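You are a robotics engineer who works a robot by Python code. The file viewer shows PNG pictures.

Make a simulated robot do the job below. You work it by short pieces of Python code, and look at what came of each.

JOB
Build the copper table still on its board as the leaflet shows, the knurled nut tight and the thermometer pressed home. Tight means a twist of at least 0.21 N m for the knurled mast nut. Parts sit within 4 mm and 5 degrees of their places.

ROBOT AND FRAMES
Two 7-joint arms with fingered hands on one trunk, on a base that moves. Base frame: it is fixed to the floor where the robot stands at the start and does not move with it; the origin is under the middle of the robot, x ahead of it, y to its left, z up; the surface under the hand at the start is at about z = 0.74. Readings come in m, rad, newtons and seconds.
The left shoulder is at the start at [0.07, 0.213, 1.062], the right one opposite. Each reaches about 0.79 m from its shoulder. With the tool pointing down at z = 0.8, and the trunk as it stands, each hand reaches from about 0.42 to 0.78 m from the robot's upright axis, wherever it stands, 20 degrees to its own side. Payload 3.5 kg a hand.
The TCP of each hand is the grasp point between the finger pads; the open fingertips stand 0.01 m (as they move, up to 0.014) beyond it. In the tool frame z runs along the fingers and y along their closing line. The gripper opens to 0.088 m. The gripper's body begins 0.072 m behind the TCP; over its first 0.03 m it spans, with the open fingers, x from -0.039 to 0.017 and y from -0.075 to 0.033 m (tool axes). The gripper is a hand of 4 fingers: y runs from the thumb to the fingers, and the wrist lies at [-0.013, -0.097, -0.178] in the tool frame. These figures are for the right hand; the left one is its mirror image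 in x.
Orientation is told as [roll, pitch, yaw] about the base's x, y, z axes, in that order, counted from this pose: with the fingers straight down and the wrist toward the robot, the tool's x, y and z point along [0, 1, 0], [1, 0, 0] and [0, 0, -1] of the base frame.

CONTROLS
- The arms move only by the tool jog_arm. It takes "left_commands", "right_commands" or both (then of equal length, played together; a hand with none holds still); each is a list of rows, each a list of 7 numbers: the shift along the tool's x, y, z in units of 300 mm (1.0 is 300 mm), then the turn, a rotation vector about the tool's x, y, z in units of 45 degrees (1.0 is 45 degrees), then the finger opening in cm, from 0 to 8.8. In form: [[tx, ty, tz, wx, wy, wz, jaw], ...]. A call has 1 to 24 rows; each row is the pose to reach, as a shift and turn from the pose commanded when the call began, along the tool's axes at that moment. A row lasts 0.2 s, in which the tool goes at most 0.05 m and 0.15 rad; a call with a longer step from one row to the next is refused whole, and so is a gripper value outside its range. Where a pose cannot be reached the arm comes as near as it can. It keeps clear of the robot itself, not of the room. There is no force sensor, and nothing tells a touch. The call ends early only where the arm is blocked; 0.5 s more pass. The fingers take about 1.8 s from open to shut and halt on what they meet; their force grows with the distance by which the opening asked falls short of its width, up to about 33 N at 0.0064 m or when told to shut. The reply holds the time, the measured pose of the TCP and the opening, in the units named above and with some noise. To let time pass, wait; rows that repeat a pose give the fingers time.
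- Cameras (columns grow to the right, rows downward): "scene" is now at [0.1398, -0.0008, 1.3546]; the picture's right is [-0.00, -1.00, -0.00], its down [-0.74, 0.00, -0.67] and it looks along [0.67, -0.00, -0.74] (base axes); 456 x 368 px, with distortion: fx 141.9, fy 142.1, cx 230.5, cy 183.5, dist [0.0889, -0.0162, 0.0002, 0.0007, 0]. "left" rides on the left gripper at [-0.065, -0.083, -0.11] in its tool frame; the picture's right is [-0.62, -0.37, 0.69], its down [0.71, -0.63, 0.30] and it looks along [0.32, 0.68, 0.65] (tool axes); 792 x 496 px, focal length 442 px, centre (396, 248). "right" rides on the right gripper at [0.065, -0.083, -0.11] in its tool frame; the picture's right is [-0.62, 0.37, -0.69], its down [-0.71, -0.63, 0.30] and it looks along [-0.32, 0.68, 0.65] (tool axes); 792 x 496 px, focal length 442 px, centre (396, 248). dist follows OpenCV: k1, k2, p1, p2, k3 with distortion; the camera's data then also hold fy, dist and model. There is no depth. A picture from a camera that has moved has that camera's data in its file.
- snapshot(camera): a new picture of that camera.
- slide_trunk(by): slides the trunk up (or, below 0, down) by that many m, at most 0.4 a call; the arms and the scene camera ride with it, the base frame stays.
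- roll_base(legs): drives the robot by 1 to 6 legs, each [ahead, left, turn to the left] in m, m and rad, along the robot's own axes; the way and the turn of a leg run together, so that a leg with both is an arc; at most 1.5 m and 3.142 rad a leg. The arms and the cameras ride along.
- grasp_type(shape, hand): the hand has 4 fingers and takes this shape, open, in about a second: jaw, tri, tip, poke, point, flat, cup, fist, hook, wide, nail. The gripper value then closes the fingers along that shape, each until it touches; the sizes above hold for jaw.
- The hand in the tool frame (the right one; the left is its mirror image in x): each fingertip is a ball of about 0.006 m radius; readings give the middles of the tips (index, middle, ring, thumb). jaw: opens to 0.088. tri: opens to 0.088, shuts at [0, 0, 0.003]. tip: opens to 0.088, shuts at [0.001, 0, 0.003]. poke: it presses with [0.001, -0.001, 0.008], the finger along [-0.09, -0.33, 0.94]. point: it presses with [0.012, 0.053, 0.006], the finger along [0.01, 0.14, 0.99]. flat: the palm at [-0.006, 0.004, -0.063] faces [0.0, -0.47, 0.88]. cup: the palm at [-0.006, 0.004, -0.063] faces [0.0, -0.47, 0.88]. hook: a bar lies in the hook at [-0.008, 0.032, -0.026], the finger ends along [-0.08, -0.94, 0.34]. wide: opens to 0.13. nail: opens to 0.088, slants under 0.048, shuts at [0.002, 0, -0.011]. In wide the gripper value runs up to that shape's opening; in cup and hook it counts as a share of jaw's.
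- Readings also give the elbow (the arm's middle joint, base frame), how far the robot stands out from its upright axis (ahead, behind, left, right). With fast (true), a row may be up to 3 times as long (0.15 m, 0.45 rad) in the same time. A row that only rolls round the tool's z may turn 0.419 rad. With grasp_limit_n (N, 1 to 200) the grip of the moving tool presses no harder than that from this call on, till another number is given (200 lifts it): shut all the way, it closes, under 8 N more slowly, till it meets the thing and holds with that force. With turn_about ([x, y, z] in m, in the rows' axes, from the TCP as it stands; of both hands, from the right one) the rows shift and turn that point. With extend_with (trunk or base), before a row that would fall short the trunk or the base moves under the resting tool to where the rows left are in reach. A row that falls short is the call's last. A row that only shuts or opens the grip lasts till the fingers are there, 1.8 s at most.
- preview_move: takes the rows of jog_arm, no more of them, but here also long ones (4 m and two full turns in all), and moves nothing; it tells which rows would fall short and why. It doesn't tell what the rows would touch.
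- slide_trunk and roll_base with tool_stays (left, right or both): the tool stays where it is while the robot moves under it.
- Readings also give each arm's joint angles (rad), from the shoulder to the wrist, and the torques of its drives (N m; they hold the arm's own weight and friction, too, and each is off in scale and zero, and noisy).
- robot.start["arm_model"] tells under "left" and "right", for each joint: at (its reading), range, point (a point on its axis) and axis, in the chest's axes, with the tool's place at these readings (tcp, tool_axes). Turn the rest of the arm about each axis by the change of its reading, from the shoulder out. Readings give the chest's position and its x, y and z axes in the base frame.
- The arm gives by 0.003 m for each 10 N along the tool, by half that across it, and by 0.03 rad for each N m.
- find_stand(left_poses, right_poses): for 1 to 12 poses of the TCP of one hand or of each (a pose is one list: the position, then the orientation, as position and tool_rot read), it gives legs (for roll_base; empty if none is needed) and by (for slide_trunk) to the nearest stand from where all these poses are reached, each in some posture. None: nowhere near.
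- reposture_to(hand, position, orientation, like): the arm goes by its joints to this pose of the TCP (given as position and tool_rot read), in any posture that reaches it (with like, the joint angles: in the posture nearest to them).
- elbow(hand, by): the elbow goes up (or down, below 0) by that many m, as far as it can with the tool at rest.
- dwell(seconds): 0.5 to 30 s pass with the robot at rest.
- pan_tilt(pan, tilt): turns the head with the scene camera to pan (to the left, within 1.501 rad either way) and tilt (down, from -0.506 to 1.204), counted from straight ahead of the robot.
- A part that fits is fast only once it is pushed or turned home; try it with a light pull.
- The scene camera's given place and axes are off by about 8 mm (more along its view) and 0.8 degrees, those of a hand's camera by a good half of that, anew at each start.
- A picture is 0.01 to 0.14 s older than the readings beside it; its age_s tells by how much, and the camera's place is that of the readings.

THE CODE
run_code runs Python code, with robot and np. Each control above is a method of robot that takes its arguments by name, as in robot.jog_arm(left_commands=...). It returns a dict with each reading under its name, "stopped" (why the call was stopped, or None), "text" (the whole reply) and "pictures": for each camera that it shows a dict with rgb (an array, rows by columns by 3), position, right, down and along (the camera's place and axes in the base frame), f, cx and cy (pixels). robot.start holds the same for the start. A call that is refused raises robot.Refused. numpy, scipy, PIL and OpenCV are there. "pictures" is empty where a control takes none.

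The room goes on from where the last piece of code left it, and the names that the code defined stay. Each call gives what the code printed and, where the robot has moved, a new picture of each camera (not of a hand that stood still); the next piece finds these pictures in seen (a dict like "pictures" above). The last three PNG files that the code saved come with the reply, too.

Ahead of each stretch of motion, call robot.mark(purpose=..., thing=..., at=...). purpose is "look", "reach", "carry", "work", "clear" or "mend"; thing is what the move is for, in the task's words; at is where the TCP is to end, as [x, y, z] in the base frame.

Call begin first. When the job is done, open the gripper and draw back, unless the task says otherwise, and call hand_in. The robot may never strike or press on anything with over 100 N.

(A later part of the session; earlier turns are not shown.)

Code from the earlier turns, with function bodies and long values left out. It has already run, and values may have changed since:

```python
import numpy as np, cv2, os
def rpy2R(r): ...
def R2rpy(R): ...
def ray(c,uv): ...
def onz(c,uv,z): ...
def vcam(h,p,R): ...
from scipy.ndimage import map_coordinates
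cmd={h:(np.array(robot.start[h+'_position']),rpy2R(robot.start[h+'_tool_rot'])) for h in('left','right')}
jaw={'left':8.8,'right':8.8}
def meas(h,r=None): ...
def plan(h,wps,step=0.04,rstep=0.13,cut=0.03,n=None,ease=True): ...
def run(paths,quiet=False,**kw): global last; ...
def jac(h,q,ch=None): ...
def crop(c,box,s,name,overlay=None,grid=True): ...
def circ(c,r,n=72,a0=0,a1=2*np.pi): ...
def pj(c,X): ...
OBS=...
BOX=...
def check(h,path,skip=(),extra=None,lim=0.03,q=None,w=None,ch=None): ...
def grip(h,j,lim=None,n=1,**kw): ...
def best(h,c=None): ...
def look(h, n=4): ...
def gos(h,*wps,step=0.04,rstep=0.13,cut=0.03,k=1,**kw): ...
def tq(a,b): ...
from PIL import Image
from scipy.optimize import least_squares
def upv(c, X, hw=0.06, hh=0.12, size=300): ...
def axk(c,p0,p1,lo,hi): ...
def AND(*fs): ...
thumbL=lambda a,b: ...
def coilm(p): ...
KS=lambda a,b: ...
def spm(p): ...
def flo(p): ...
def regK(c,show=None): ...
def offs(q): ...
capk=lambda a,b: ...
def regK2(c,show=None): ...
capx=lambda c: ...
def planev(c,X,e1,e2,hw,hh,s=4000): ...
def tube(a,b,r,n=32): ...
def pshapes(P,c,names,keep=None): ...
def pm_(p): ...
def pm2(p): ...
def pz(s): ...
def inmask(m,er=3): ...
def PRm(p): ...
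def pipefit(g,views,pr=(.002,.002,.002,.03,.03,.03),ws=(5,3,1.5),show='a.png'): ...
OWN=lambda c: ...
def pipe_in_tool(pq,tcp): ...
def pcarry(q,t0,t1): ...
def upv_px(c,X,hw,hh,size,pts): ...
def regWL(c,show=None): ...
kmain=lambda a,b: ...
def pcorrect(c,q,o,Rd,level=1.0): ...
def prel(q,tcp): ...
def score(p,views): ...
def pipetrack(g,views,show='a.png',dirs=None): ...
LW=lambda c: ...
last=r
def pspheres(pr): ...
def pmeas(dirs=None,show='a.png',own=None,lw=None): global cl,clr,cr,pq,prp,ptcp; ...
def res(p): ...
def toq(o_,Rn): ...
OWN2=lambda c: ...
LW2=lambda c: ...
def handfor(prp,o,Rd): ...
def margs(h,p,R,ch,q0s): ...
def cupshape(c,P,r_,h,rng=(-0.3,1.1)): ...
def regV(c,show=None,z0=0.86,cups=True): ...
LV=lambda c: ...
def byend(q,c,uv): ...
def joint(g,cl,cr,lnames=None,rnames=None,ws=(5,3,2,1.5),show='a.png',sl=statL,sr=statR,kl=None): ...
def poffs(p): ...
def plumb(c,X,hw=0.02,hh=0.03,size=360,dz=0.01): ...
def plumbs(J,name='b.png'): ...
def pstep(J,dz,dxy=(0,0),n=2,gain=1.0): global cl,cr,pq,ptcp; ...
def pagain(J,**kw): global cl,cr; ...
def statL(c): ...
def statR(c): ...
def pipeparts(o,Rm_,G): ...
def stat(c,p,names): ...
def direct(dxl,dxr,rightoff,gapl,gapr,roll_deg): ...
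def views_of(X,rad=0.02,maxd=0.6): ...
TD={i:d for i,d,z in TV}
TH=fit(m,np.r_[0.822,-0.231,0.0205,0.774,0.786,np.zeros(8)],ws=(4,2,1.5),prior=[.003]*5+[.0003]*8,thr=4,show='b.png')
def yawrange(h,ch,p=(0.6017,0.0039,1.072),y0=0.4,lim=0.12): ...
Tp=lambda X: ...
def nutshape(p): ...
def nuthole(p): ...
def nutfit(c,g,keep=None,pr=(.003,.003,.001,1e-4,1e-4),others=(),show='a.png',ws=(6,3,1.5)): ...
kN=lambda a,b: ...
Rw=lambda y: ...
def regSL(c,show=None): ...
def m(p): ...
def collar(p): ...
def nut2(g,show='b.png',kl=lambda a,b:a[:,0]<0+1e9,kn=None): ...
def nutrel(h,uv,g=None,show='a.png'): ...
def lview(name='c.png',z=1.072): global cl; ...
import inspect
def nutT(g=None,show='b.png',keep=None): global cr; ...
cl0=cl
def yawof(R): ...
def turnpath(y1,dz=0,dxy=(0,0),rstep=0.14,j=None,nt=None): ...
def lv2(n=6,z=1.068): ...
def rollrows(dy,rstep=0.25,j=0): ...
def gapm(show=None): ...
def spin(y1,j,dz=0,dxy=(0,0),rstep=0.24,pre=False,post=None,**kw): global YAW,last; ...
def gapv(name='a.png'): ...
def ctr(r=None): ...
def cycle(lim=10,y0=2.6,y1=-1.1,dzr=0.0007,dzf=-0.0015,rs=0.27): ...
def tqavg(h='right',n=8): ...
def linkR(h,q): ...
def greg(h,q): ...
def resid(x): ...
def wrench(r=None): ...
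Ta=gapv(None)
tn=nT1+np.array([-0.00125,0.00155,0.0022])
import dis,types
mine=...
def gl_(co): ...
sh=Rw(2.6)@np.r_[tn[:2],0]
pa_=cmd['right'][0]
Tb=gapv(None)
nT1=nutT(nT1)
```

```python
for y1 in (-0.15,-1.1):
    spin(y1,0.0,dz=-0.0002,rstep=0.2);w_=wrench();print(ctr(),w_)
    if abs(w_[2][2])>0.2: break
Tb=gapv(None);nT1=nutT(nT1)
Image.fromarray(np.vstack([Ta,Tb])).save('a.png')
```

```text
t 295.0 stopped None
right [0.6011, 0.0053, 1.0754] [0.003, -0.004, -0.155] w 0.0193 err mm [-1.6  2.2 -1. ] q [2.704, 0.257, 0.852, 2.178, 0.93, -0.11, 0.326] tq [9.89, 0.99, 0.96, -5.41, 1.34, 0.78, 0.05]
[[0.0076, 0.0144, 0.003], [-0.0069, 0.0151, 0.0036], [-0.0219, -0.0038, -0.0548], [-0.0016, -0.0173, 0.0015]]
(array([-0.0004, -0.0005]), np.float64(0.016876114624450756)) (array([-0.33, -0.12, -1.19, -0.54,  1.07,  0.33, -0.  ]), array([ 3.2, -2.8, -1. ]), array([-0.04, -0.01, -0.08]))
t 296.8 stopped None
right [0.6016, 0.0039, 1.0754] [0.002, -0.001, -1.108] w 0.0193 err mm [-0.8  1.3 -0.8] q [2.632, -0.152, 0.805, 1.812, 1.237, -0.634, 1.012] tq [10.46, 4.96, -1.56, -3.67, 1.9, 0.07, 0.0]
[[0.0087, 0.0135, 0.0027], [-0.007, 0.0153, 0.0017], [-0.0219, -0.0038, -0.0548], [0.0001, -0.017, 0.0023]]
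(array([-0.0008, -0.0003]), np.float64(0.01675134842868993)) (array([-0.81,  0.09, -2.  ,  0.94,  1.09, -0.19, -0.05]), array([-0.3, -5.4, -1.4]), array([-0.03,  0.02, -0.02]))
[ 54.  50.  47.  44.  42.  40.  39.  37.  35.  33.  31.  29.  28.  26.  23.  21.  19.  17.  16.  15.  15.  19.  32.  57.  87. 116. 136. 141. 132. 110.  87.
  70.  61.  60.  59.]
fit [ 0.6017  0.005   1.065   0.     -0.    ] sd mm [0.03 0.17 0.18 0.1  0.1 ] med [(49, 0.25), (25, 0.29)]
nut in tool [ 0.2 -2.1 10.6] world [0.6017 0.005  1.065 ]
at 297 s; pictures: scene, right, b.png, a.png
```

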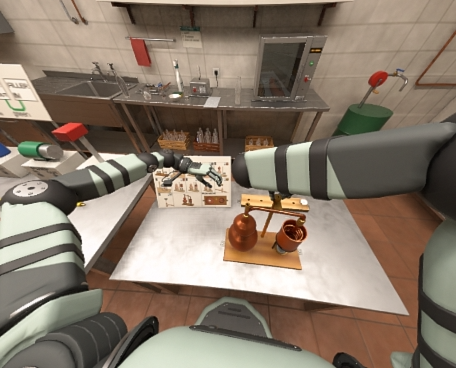

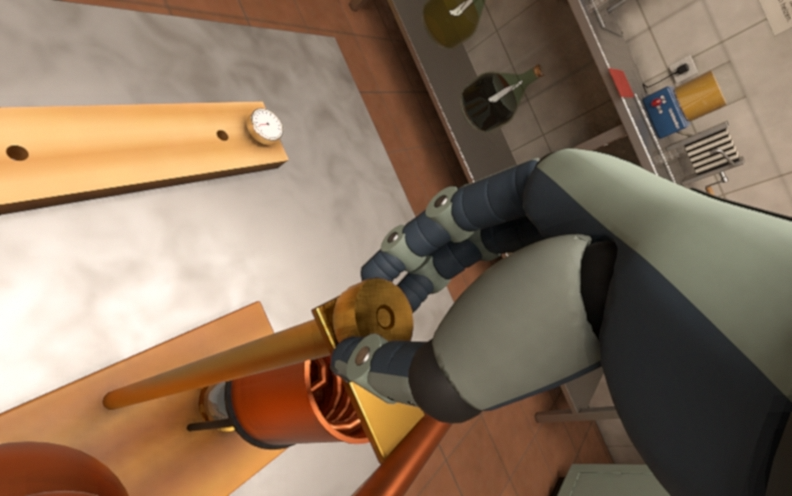

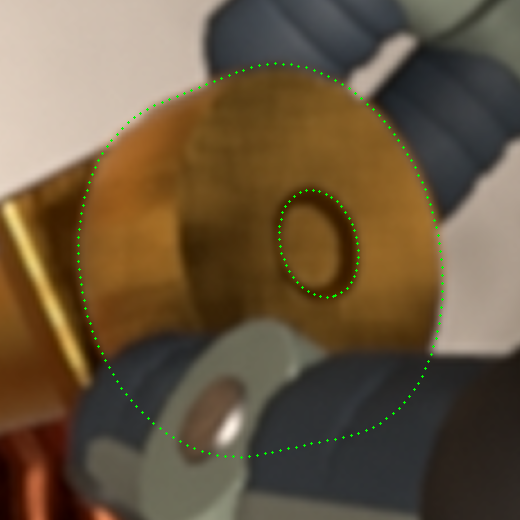

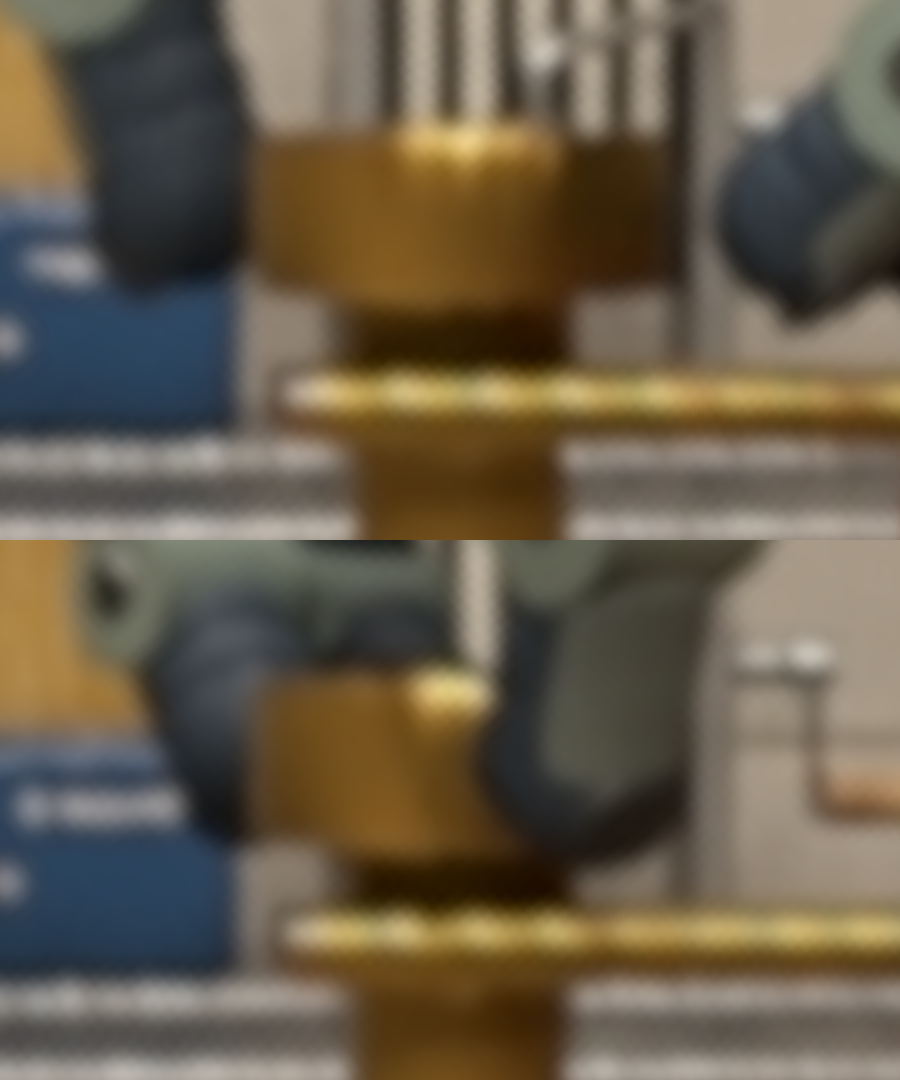

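```python
spin(2.6,3.8,dz=0.0003,dxy=(0.0,-0.0003),pre=True,rstep=0.27);print(wrench())
Tc=gapv(None);nT1=nutT(np.array([0.001,-0.002,0.0105]),keep=lambda a,b:(a[:,1]<340));tn=nT1+np.array([-0.00125,0.00155,0.0022]);print('true',tn)
Image.fromarray(np.vstack([Ta,Tc])).save('a.png')
```

```text
t 301.4 stopped None
right [0.6, 0.0035, 1.0757] [-0.001, -0.003, 2.603] w 0.0372 err mm [-1.6  0.3 -0.8] q [2.384, 0.218, 0.48, 1.431, -0.112, -1.506, -2.155] tq [14.56, -0.03, 2.23, -5.06, -0.54, -0.39, 0.03]
[[0.0072, 0.0243, 0.0018], [-0.0068, 0.0253, 0.0034], [-0.02, -0.0054, -0.0466], [-0.0001, -0.0263, 0.0038]]
(array([-0.4 , -0.13, -0.02, -0.36, -0.19, -0.  , -0.02]), array([ 0.5,  0.3, -0.2]), array([-0.01,  0.02,  0.02]))
[ 46.  46.  47.  48.  48.  49.  49.  50.  51.  51.  52.  51.  48.  43.  36.  28.  22.  20.  18.  17.  18.  22.  37.  63.  94. 122. 142. 146. 135. 112.  88.
  71.  64.  62.  62.]
fit [0.6022 0.0015 1.0658 0.     0.    ] sd mm [0.08 0.13 0.15 0.1  0.1 ] med [(69, 0.2), (25, 0.51)]
nut in tool [ 0.7 -2.  10.2] world [0.6022 0.0015 1.0658]
true [-0.0006 -0.0005  0.0124]
at 301 s; pictures: scene, right, b.png, a.png
```

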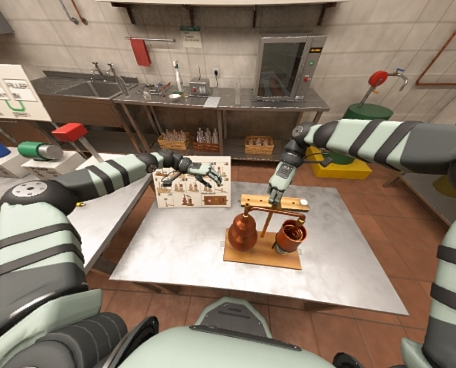

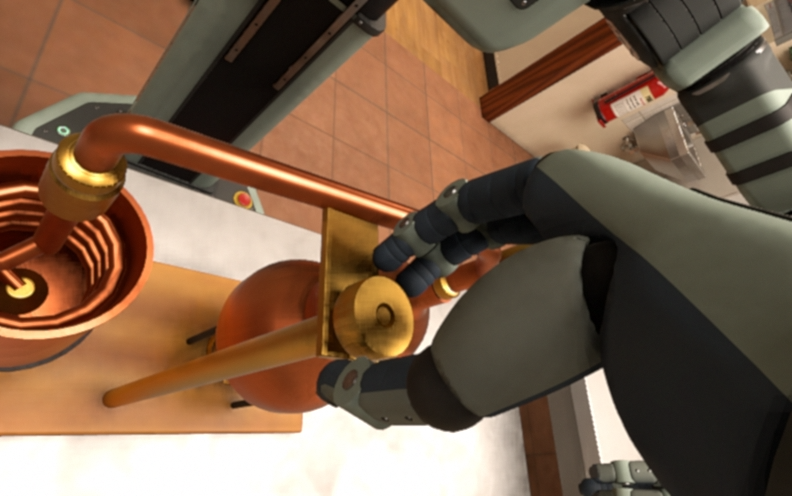

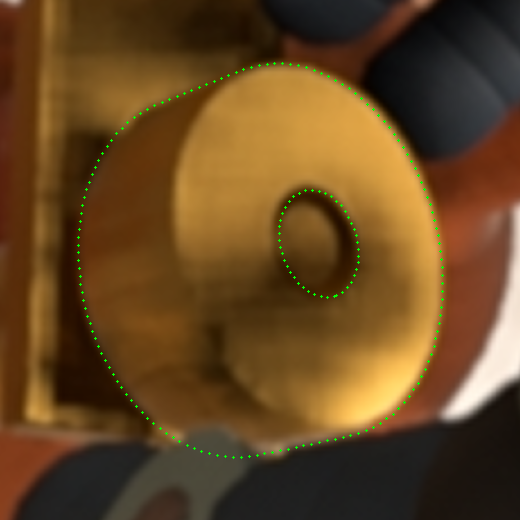

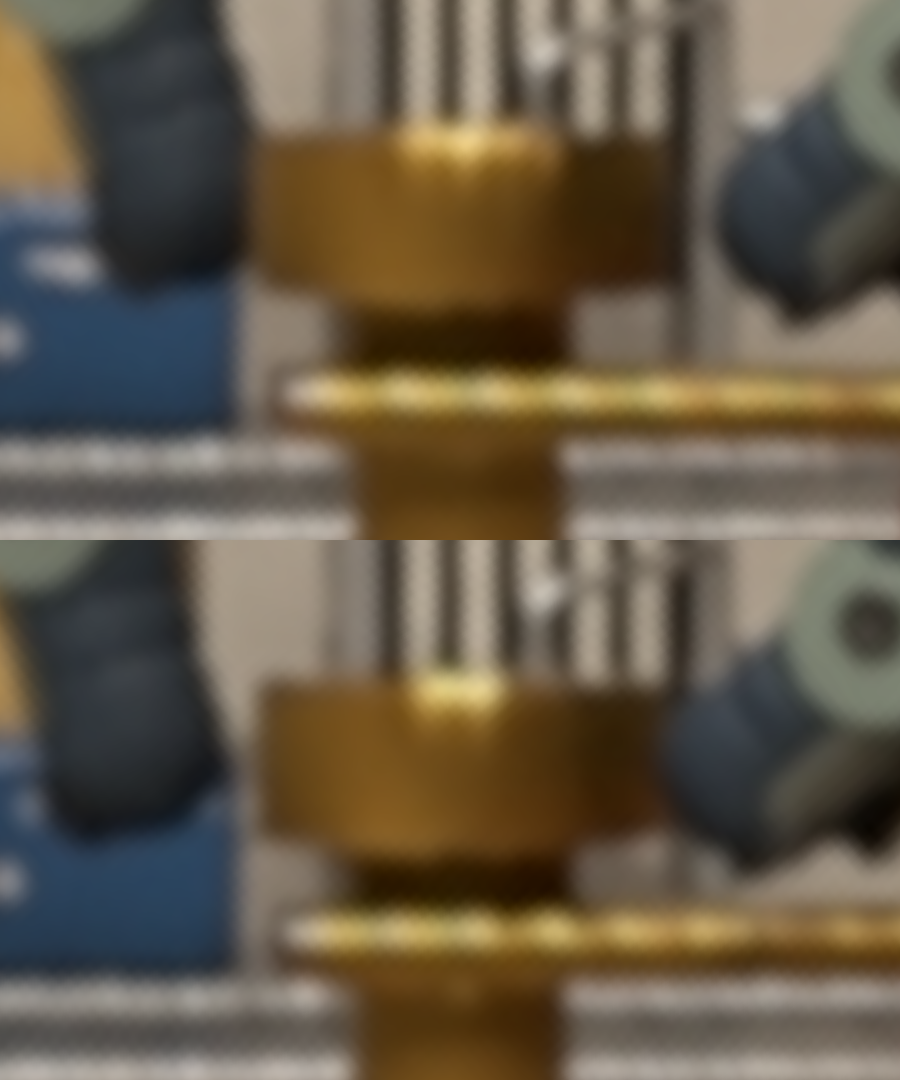

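```python
NT=np.array([-0.0005,-0.0004,0])
grip('right',0.0,lim=25);print(ctr(),wrench())
for y1 in (1.7,0.8,-0.15,-1.1):
    spin(y1,0.0,dz=-0.0001,rstep=0.2);w_=wrench();print(ctr(),w_)
    if abs(w_[2][2])>0.17: break
Tb=gapv(None);nT1=nutT(nT1)
Image.fromarray(np.vstack([Tc,Tb])).save('a.png')
```

```text
t 302.9 stopped None
right [0.6019, 0.0035, 1.076] [-0.001, -0.002, 2.598] w 0.0167 err mm [ 0.3  0.3 -0.5] q [2.382, 0.22, 0.478, 1.429, -0.11, -1.504, -2.154] tq [15.95, 0.44, 2.63, -4.68, -0.52, -0.37, 0.06]
[[0.0082, 0.0146, 0.0033], [-0.0077, 0.0161, 0.0029], [-0.0211, -0.0057, -0.0502], [-0.0007, -0.016, 0.0018]]
(array([-0.0011,  0.0007]), np.float64(0.016724952122802138)) (array([ 0.94,  0.39,  0.41, -0.  , -0.17,  0.02,  0.01]), array([-0.2,  0.5,  1.9]), array([ 0.03, -0.02, -0.03]))
t 304.6 stopped None
right [0.6, 0.0041, 1.0748] [-0.001, 0.0, 1.703] w 0.016 err mm [-1.7  0.4 -1.6] q [2.498, 0.548, 0.63, 1.784, 0.201, -0.904, -1.604] tq [13.63, -2.17, 4.13, -5.38, -1.08, 0.36, 0.06]
[[0.0068, 0.0149, 0.0033], [-0.0095, 0.0149, 0.0038], [-0.0211, -0.0035, -0.0555], [-0.0029, -0.0152, 0.0017]]
(array([-0.0013,  0.0009]), np.float64(0.01618783298823538)) (array([ 0.69,  0.12,  0.22, -1.12, -0.28,  0.49,  0.01]), array([2.4, 0.7, 1.2]), array([ 0.01,  0.01, -0.07]))
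t 306.3 stopped None
right [0.6011, 0.0045, 1.0749] [0.001, 0.002, 0.807] w 0.0154 err mm [-1.   0.5 -1.4] q [2.658, 0.616, 0.691, 2.122, 0.457, -0.255, -0.822] tq [11.83, -2.3, 3.54, -5.97, -0.36, 1.16, 0.3]
[[0.0048, 0.0142, 0.0025], [-0.0076, 0.0145, 0.0028], [-0.0211, -0.0035, -0.0555], [-0.0048, -0.0157, 0.0021]]
(array([-0.0018, -0.0002]), np.float64(0.015809090038029317)) (array([ 1.04,  0.27, -0.28, -1.41,  0.45,  0.91,  0.25]), array([ 2.6, -1.1,  1.4]), array([-0.01, -0.01, -0.39]))
[ 51.  50.  50.  50.  50.  50.  50.  50.  51.  51.  52.  51.  50.  46.  39.  32.  27.  23.  21.  20.  19.  21.  31.  53.  84. 115. 141. 152. 145. 124.  99.
  77.  65.  61.  60.]
fit [ 0.6     0.0042  1.0641 -0.      0.    ] sd mm [0.16 0.05 0.17 0.1  0.1 ] med [(48, 0.21), (26, 0.23)]
nut in tool [ 0.1 -0.8 10.3] world [0.6    0.0042 1.0641]
at 306 s; pictures: scene, right, b.png, a.png
```

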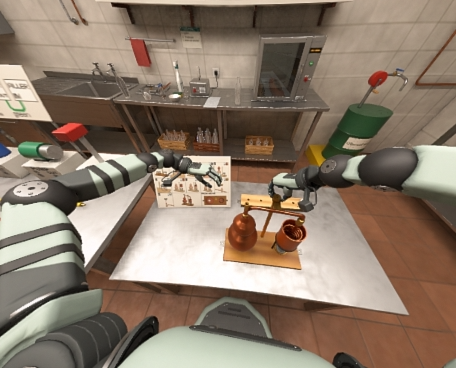

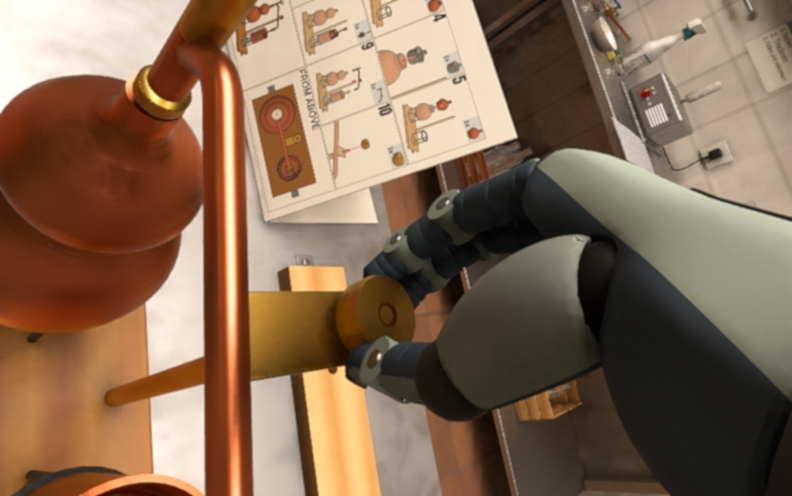

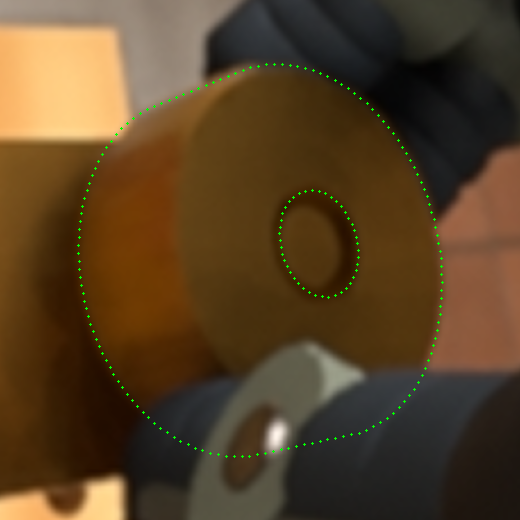

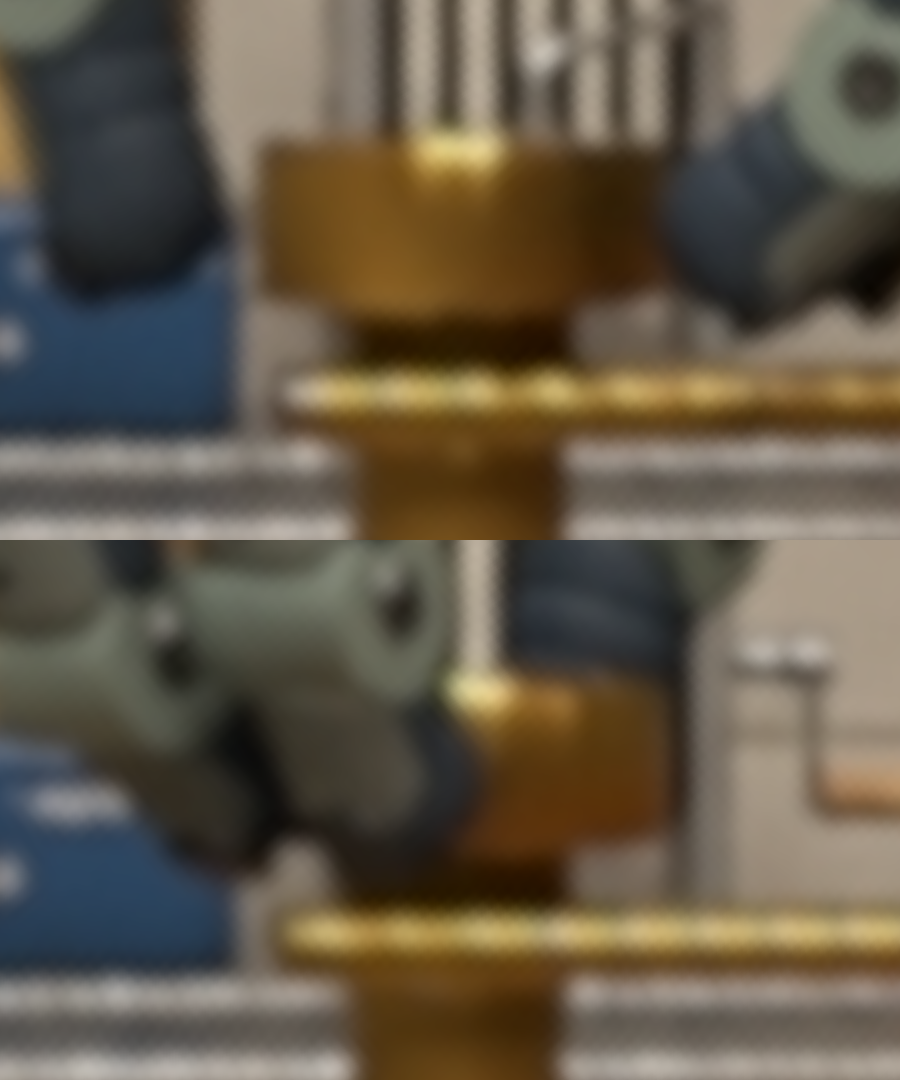

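```python
Jm=jac('right',np.array(last['right_joint angles']));print(Jm.round(3))
de=wrench()[0]-np.array([-0.1,0.19,-1.07,-0.3,0.76,0.44,-0.05])
sg=np.array([.5,.5,.35,.35,.15,.15,.04])
for pm in (0.05,0.15,1.0):
    A_=np.vstack([Jm.T/sg[:,None],np.diag([1/20]*3+[1/pm,1/pm,1/2.])]);w_=np.linalg.lstsq(A_,np.r_[de/sg,np.zeros(6)],rcond=None)[0];print(pm,w_.round(2),np.sqrt(np.diag(np.linalg.inv(A_.T@A_))).round(2))
```

```text
[[ 0.087  0.051 -0.03  -0.372  0.014  0.194 -0.014]
 [ 0.    -0.1    0.308  0.061 -0.236 -0.01   0.028]
 [ 0.38   0.098  0.261 -0.248 -0.105  0.059  0.008]
 [-0.     0.885  0.379 -0.357 -0.77   0.087  0.417]
 [-1.    -0.001 -0.577  0.63   0.219 -0.894  0.433]
 [ 0.001 -0.465  0.723  0.69  -0.599 -0.44  -0.799]]
0.05 [ 0.91  1.15  2.56 -0.   -0.   -0.33] [0.9  0.85 1.16 0.05 0.05 0.06]
0.15 [ 0.88  1.23  2.57 -0.03 -0.01 -0.34] [1.06 0.96 1.16 0.14 0.14 0.1 ]
1.0 [ 0.95  1.69  2.63 -0.16  0.01 -0.39] [1.77 1.54 1.18 0.37 0.35 0.18]
at 306 s; pictures: none, as the robot has not moved
```

```python
spin(0.6,0.0,rstep=0.07);w_=wrench();print(ctr(),w_)
```

```text
t 307.3 stopped None
right [0.6018, 0.0043, 1.0746] [0.003, -0.001, 0.61] w 0.0154 err mm [-0.5  0.3 -1.7] q [2.686, 0.572, 0.703, 2.168, 0.525, -0.154, -0.602] tq [11.07, -2.0, 3.13, -5.89, -0.28, 1.18, 0.36]
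[[0.0062, 0.0146, 0.0022], [-0.0076, 0.0145, 0.0028], [-0.0211, -0.0035, -0.0555], [-0.004, -0.0158, 0.002]]
(array([-0.0006, -0.    ]), np.float64(0.0161320787168716)) (array([ 0.56,  0.15, -0.42, -1.19,  0.4 ,  0.85,  0.31]), array([ 3. , -0.2,  0.2]), array([ 0.  , -0.01, -0.42]))
at 307 s; pictures: scene, right
```

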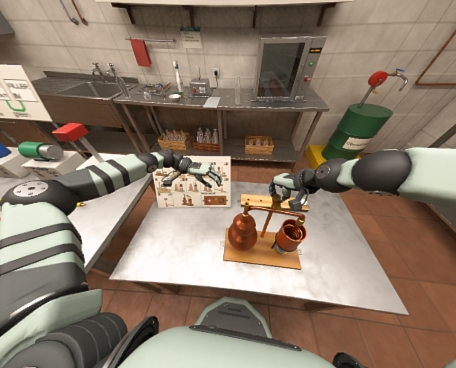

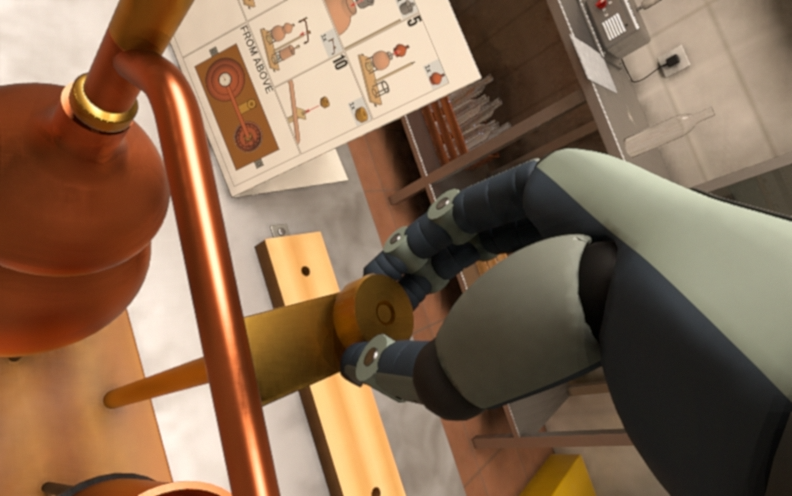

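```python
print(TH); print(OBS['thermo'],OBS['well'],OBS['can'],BOX['rack'])
OBS['nut']=(0.6017,0.0038,0,0.014,1.060,1.0755)
pc=cmd['right'][0]
TD0=np.array([0.8215,-0.2315])
wr=[(pc+[0,0,0.03],Rw(0.55),4.2),([0.72,-0.12,1.07],Rw(0.3),4.8),([*TD0,0.90],Rw(0.1),5.2),([*TD0,0.835],Rw(0.1),5.2)]
jaw_=jaw['right'];jaw['right']=3.8
pth=plan('right',wr);jaw['right']=jaw_
check('right',pth[1:],skip=('stud',),lim=0.06)
WELL=np.array([0.549,0.1037,1.089])
for dp in ([-0.04,0,0.04],[-0.05,0.0,0.03]):
    pl=cmd['left'][0]+dp;vc=vcam('left',pl,cmd['left'][1]);print(vc['position'].round(3),pj(vc,np.array([WELL,WELL+[0,0,0.06],WELL-[0,0,0.05]])).round())
    check('left',plan('left',[(pl,)]),lim=0.1)
```

```text
[ 0.821  -0.2321  0.0191  0.7734  0.7887 -0.0003 -0.0007 -0.0001 -0.0006  0.0006 -0.0006  0.      0.0005]
(0.8215, -0.2315, 0, 0.0205, 0.766, 0.787) (np.float64(0.5501275137941102), np.float64(0.10389447672553724), 0, 0.0075, 1.02, 1.089) (np.float64(0.5565), np.float64(-0.0808), 0, 0.0433, 0.85, 0.952) ([0.817, -0.068, 0.7535], [0.04, 0.19, 0.0125], 0.034)
rows 13 ik err 0.0 limit margin 0.26 q end [ 1.71  0.52  0.51  0.93  0.18 -0.23 -0.79] [('nut', 25, 'thumb', 0), ('tab', 38, 'thumb', 0), ('thermo', 41, 'thumb', 12), ('mast', 45, 'thumb', 0), ('pipe14', 47, 'thumb', 0), ('pipe15', 47, 'thumb', 0), ('pipe13', 48, 'thumb', 0), ('pipe16', 48, 'thumb', 0), ('pipe12', 50, 'thumb', 0), ('pipe17', 50, 'thumb', 0), ('pipe11', 52, 'thumb', 0), ('pipe18', 53, 'thumb', 0), ('pipe10', 56, 'thumb', 0), ('pipe19', 57, 'thumb', 0)]
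[0.571 0.37  1.124] [[484. 122.]
 [403.  52.]
 [548. 177.]]
rows 2 ik err 0.0 limit margin 0.88 q end [ 1.96  0.98  1.1   1.63  0.14 -1.03 -1.72] []
[0.561 0.37  1.114] [[460. 125.]
 [378.  55.]
 [523. 180.]]
rows 2 ik err 0.0 limit margin 0.83 q end [ 1.96  1.    1.09  1.68  0.14 -1.   -1.74] []
at 307 s; pictures: none, as the robot has not moved
```

```python
robot.mark(purpose='clear',thing='knurled mast nut',at=[0.602,0.004,1.105])
grip('right',3.8)
robot.mark(purpose='reach',thing='thermometer',at=[0.8215,-0.2315,0.784])
wr=[(pc+[0,0,0.035],Rw(0.55),4.2),([0.72,-0.12,1.07],Rw(0.3),4.8),([*TD0,0.90],Rw(0.1),5.2),([*TD0,0.825],Rw(0.1),5.2)]
r=gos('right',*wr,cut=0.02)
cr=look('right');Image.fromarray(cr['rgb']).save('b.png')
Tz=gapv(None);Image.fromarray(Tz).save('a.png')
```

```text
t 308.7 stopped None
right [0.6024, 0.0036, 1.0743] [0.003, -0.001, 0.598] w 0.0381 err mm [ 0.1 -0.4 -2. ] q [2.69, 0.567, 0.705, 2.171, 0.531, -0.15, -0.588] tq [10.33, -2.38, 3.38, -4.54, -0.62, 0.27, 0.05]
[[0.0075, 0.0247, 0.002], [-0.0067, 0.0246, 0.003], [-0.0207, -0.0063, -0.047], [-0.0018, -0.0255, 0.0032]]
t 312.2 stopped None
right [0.821, -0.2326, 0.8234] [0.0, 0.004, 0.102] w 0.0516 err mm [-0.5 -1.1 -1.6] q [1.707, 0.517, 0.489, 0.949, 0.155, -0.213, -0.778] tq [17.77, -0.44, 2.03, -4.17, -0.85, 0.32, 0.01]
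[ 60.  59.  59.  58.  58.  58.  58.  58.  58.  59.  59.  58.  55.  50.  42.  34.  28.  24.  23.  22.  22.  23.  30.  46.  72. 101. 127. 141. 139. 123. 102.
  82.  71.  67.  66.]
at 312 s; pictures: scene, right, b.png, a.png
```

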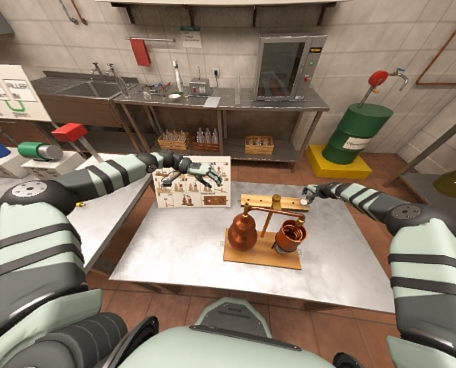

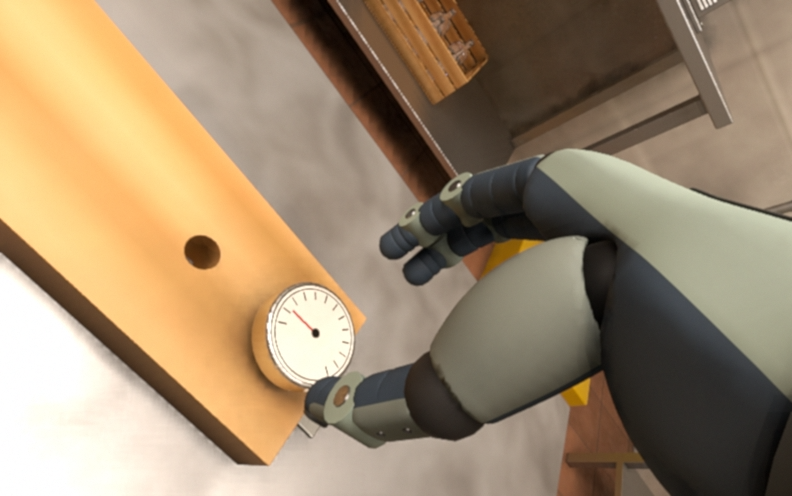

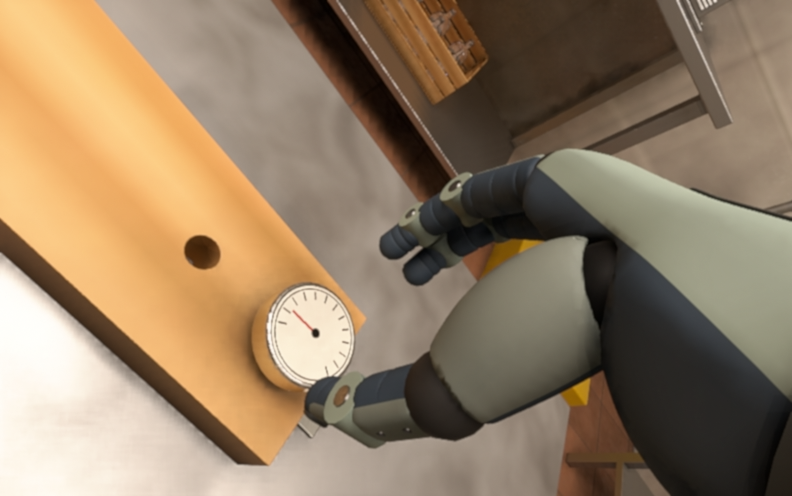

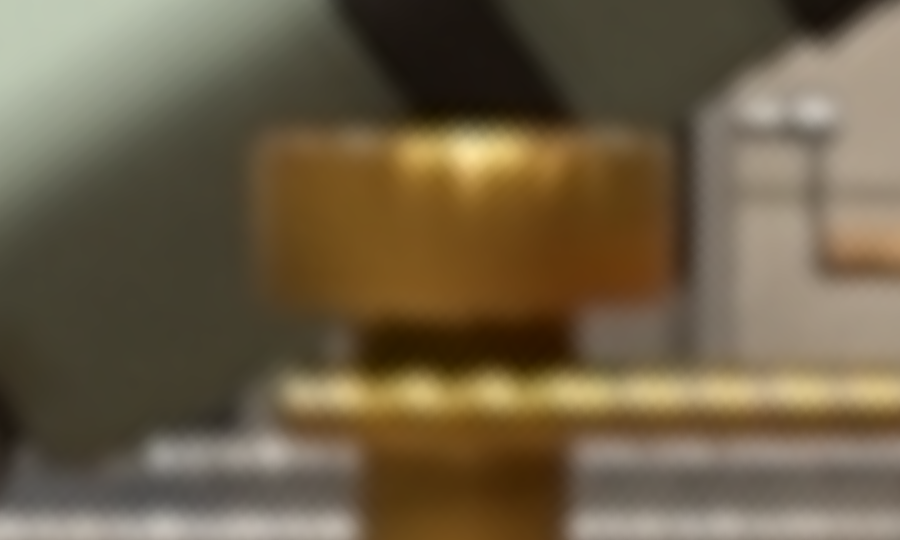

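```python
cT1=cr
for z in (0.785,0.787,0.789): print(z,onz(cr,(315.6,333.2),z))
print('rack hole',onz(cr,(202.5,252.3),0.766))
im=cv2.resize(cr['rgb'][270:410,235:375],None,fx=6,fy=6,interpolation=cv2.INTER_CUBIC);Image.fromarray(im).save('a.png')
Image.fromarray(upv(cl0,[0.8215,-0.2315,0.775],0.05,0.04,700)).save('b.png')
print(len(TD),[ (type(x)) for x in TD][:3])
```

```text
0.785 [ 0.8223 -0.2327  0.785 ]
0.787 [ 0.8211 -0.232   0.787 ]
0.789 [ 0.8198 -0.2312  0.789 ]
rack hole [ 0.8196 -0.1821  0.766 ]
11 [<class 'int'>, <class 'int'>, <class 'int'>]
at 312 s; pictures: a.png, b.png
```

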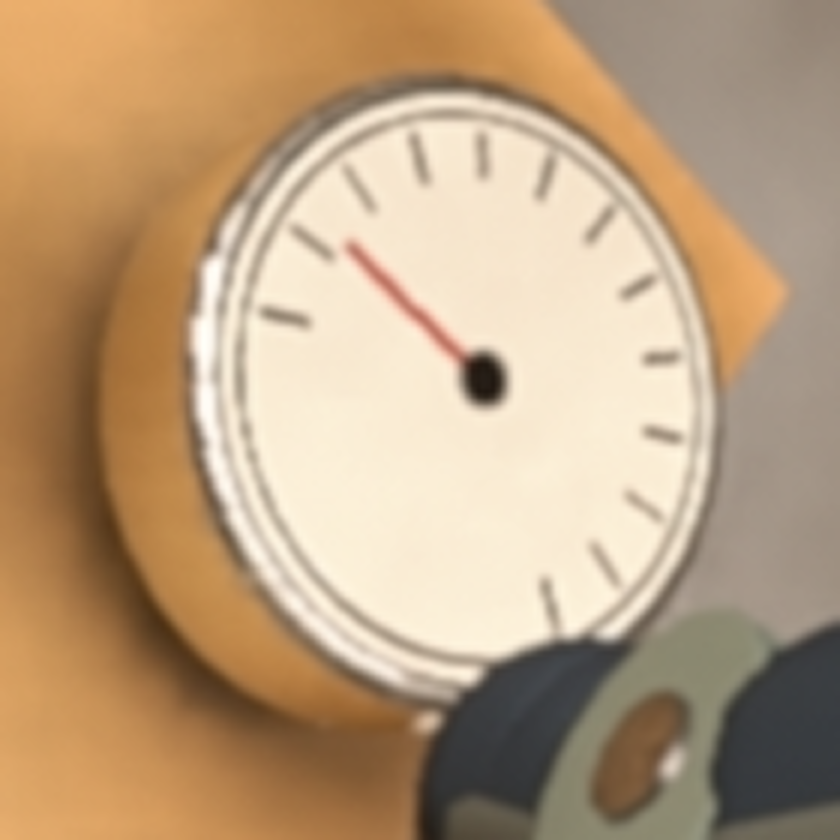

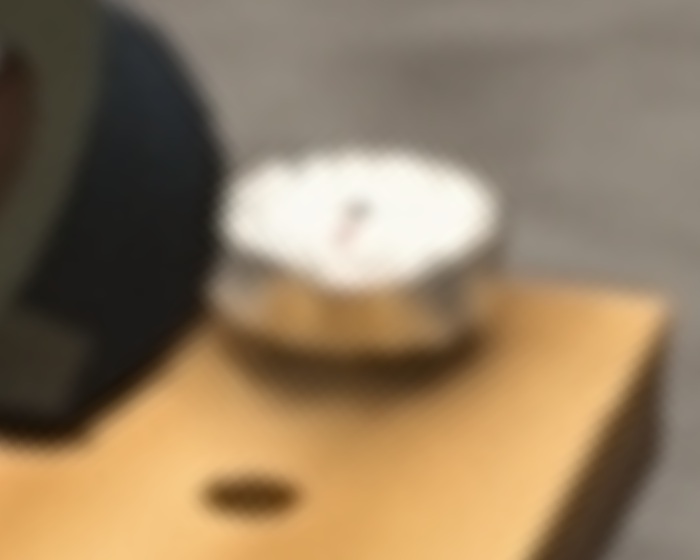

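```python
def ringpts(c,X,r,Rr=np.eye(3),w=2.5,keep=None,n=90):
    P=circ([0,0,0],r,n)@Rr.T+X;uv=pj(c,P);ce=pj(c,np.array([X]))[0];tg=np.roll(uv,-1,0)-np.roll(uv,1,0);nn=np.c_[tg[:,1],-tg[:,0]];nn/=np.linalg.norm(nn,axis=1)[:,None]
    g=c['rgb'].astype(float).mean(2);s=np.arange(-w,w+.01,0.1);out=[]
    for u,n_ in zip(uv,nn):
        q=u+s[:,None]*n_;v=map_coordinates(g,[q[:,1],q[:,0]],order=3);i=v.argmin()
        if 3<i<len(s)-4 and min(v[:i].max(),v[i:].max())-v[i]>15 and (keep is None or keep(q[i])): out.append(q[i])
    return np.array(out)
def ringres(c,pts,X,r,Rr):
    nrm=Rr[:,2];o=[]
    for u in pts:
        a,d=ray(c,u);Y=a+d*((X-a)@nrm)/(d@nrm);o.append(np.linalg.norm(Y-X)-r)
    return np.array(o)
def dialfit(c,X,r,tilt=(0,0),free=False,show=None,w=(1.8,1.2),keep=None):
    x=np.r_[X,tilt]
    for ww in w:
        pts=ringpts(c,x[:3],r,tq(x[3],x[4]),ww,keep)
        x=least_squares(lambda y:np.r_[ringres(c,pts,y[:3],r,tq(y[3],y[4]))/1e-4,(y[3:]-tilt)/(0.1 if free else 1e-4)],x,x_scale=1e-3,loss='soft_l1').x
    print('dial',x.round(4),'n',len(pts),'med mm',(np.median(np.abs(ringres(c,pts,x[:3],r,tq(x[3],x[4]))))*1e3).round(3))
    if show:
        u=pj(c,np.array([x[:3]]))[0].astype(int);crop(c,(u[0]-85,u[1]-85,u[0]+85,u[1]+85),5,show,[circ([0,0,0],r,60)@tq(x[3],x[4]).T+x[:3]])
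    return x
Xd=onz(cr,(315.25,332.6),0.787)
rr=[np.linalg.norm(onz(cr,(u/6+235-.42,v/6+270-.42),0.787)-Xd) for u,v in ((445,113),(238,340),(700,420),(450,660))];print(Xd,rr)
x1=dialfit(cr,Xd,np.mean(rr),show='a.png');RD=np.mean(rr)
p_,R_=cr['tcp'];print('tcp',p_,'dial in tool',(R_.T@(x1[:3]-p_)*1e3).round(1))
tgt=np.r_[x1[:2],0.7845]
d_=tgt-p_;print(d_)
r=gos('right',(cmd['right'][0]+d_,Rw(0.1),5.0),step=0.015)
cr=look('right');cT2=cr
x2=dialfit(cr,x1[:3],RD,show='b.png',w=(3,2,1.2))
p_,R_=cr['tcp'];print('tcp',p_,'dial in tool',(R_.T@(x2[:3]-p_)*1e3).round(1),last['right_fingertips'])
```

```text
[ 0.8211 -0.2317  0.787 ] [np.float64(0.017669490017263013), np.float64(0.017827455634660927), np.float64(0.017932589846751158), np.float64(0.017836258693097455)]
dial [ 0.8219 -0.2321  0.7858 -0.      0.    ] n 83 med mm 0.008
tcp [ 0.8209 -0.2325  0.8238] dial in tool [ 0.2  1.1 38. ]
[ 0.001   0.0003 -0.0393]
t 313.8 stopped None
right [0.8215, -0.232, 0.7844] [0.0, 0.006, 0.102] w 0.0504 err mm [-1.  -0.8 -1.3] q [1.571, 0.476, 0.503, 0.812, 0.099, -0.227, -0.764] tq [18.57, 0.19, 1.76, -4.33, -0.7, 0.26, 0.05]
dial [ 0.8219 -0.2316  0.7854 -0.      0.    ] n 78 med mm 0.029
tcp [ 0.8221 -0.2321  0.7841] dial in tool [ 0.5 -0.2 -1.3] [[0.007, 0.0308, 0.0035], [-0.008, 0.0318, 0.0027], [-0.0211, -0.0052, -0.0453], [0.0005, -0.0319, 0.0034]]
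at 314 s; pictures: scene, right, a.png, b.png
```

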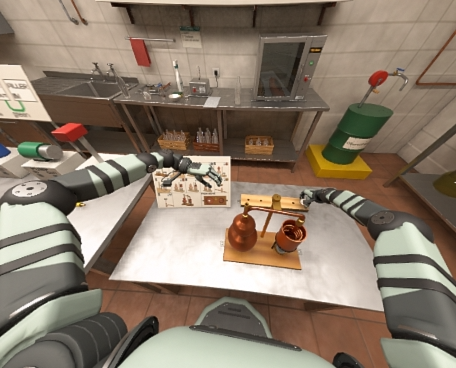

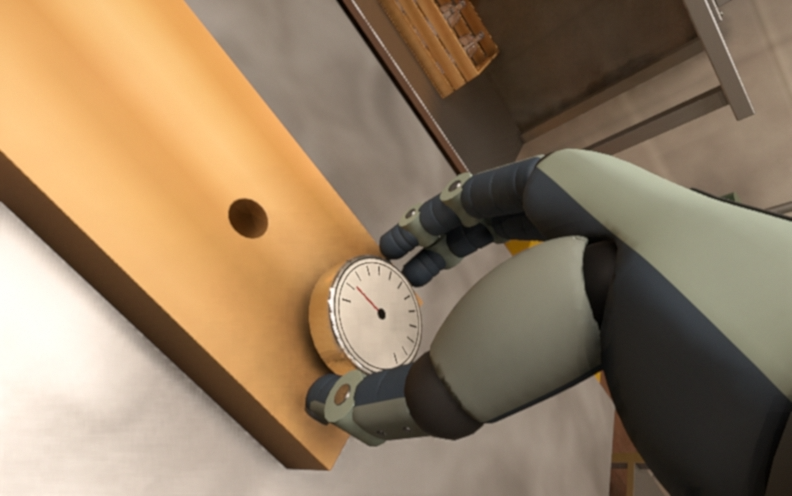

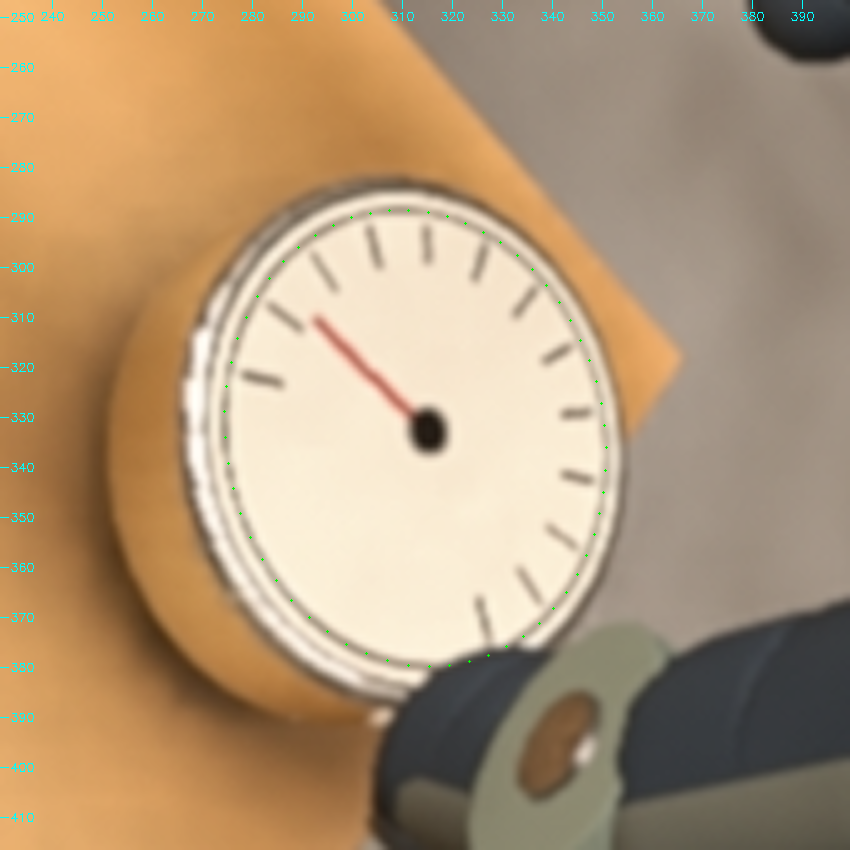

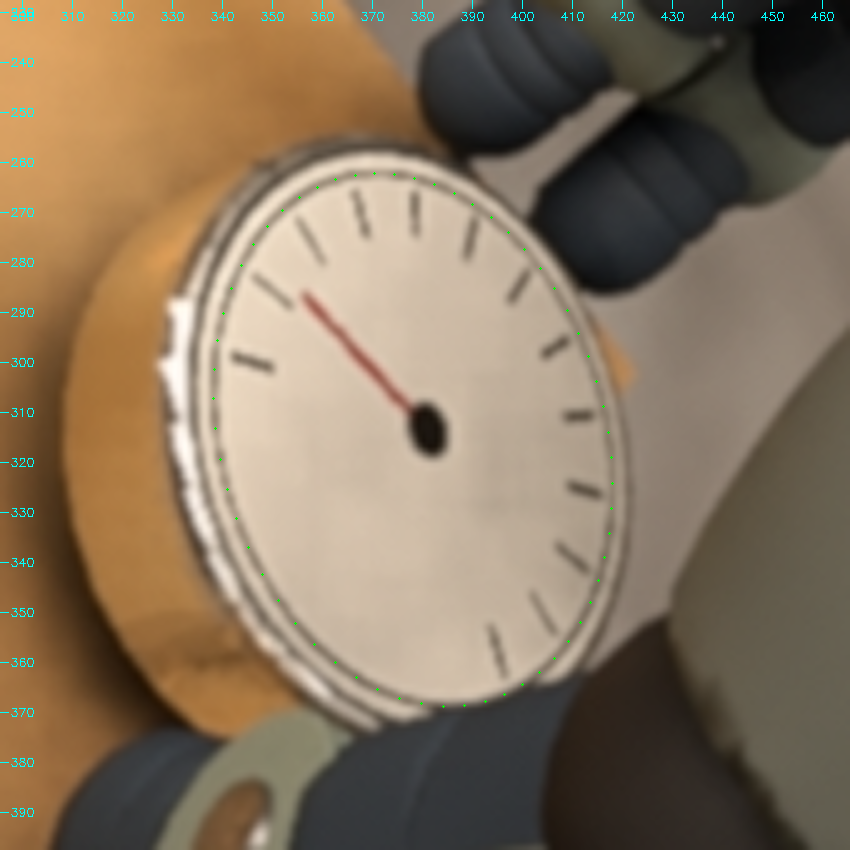

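```python
pa_=cmd['right'][0]+np.array([0,0.0004,-0.0012])
r=run({'right':[(pa_,Rw(0.1),4.6),(pa_,Rw(0.1),4.6),(pa_,Rw(0.1),0.0)]},grasp_limit_n=12);print(r['right_fingertips'],wrench())
cr=look('right')
x3=dialfit(cr,x2[:3],RD,free=True,show='a.png',w=(3,2,1.2))
p_,R_=cr['tcp'];print('tcp',p_,'dial in tool',(R_.T@(x3[:3]-p_)*1e3).round(1))
```

```text
t 315.7 stopped None
right [0.8214, -0.2315, 0.7846] [0.0, 0.004, 0.102] w 0.0348 err mm [-1.1 -0.7  0.1] q [1.571, 0.476, 0.503, 0.815, 0.099, -0.225, -0.764] tq [18.37, -0.23, 1.75, -4.31, -0.75, 0.28, 0.04]
[[0.0065, 0.0238, 0.0029], [-0.0084, 0.024, 0.0034], [-0.0211, -0.006, -0.0511], [0.0002, -0.0247, 0.0029]] (array([ 0.18, -0.33, -0.08,  0.37,  0.04, -0.01, -0.01]), array([-0.5,  0.4,  0.3]), array([-0.03, -0.  , -0.  ]))
dial [ 0.8239 -0.2315  0.7843 -0.066  -0.0295] n 28 med mm 0.046
tcp [ 0.8221 -0.2316  0.7851] dial in tool [-0.1  1.9  0.8]
at 316 s; pictures: scene, right, a.png
```

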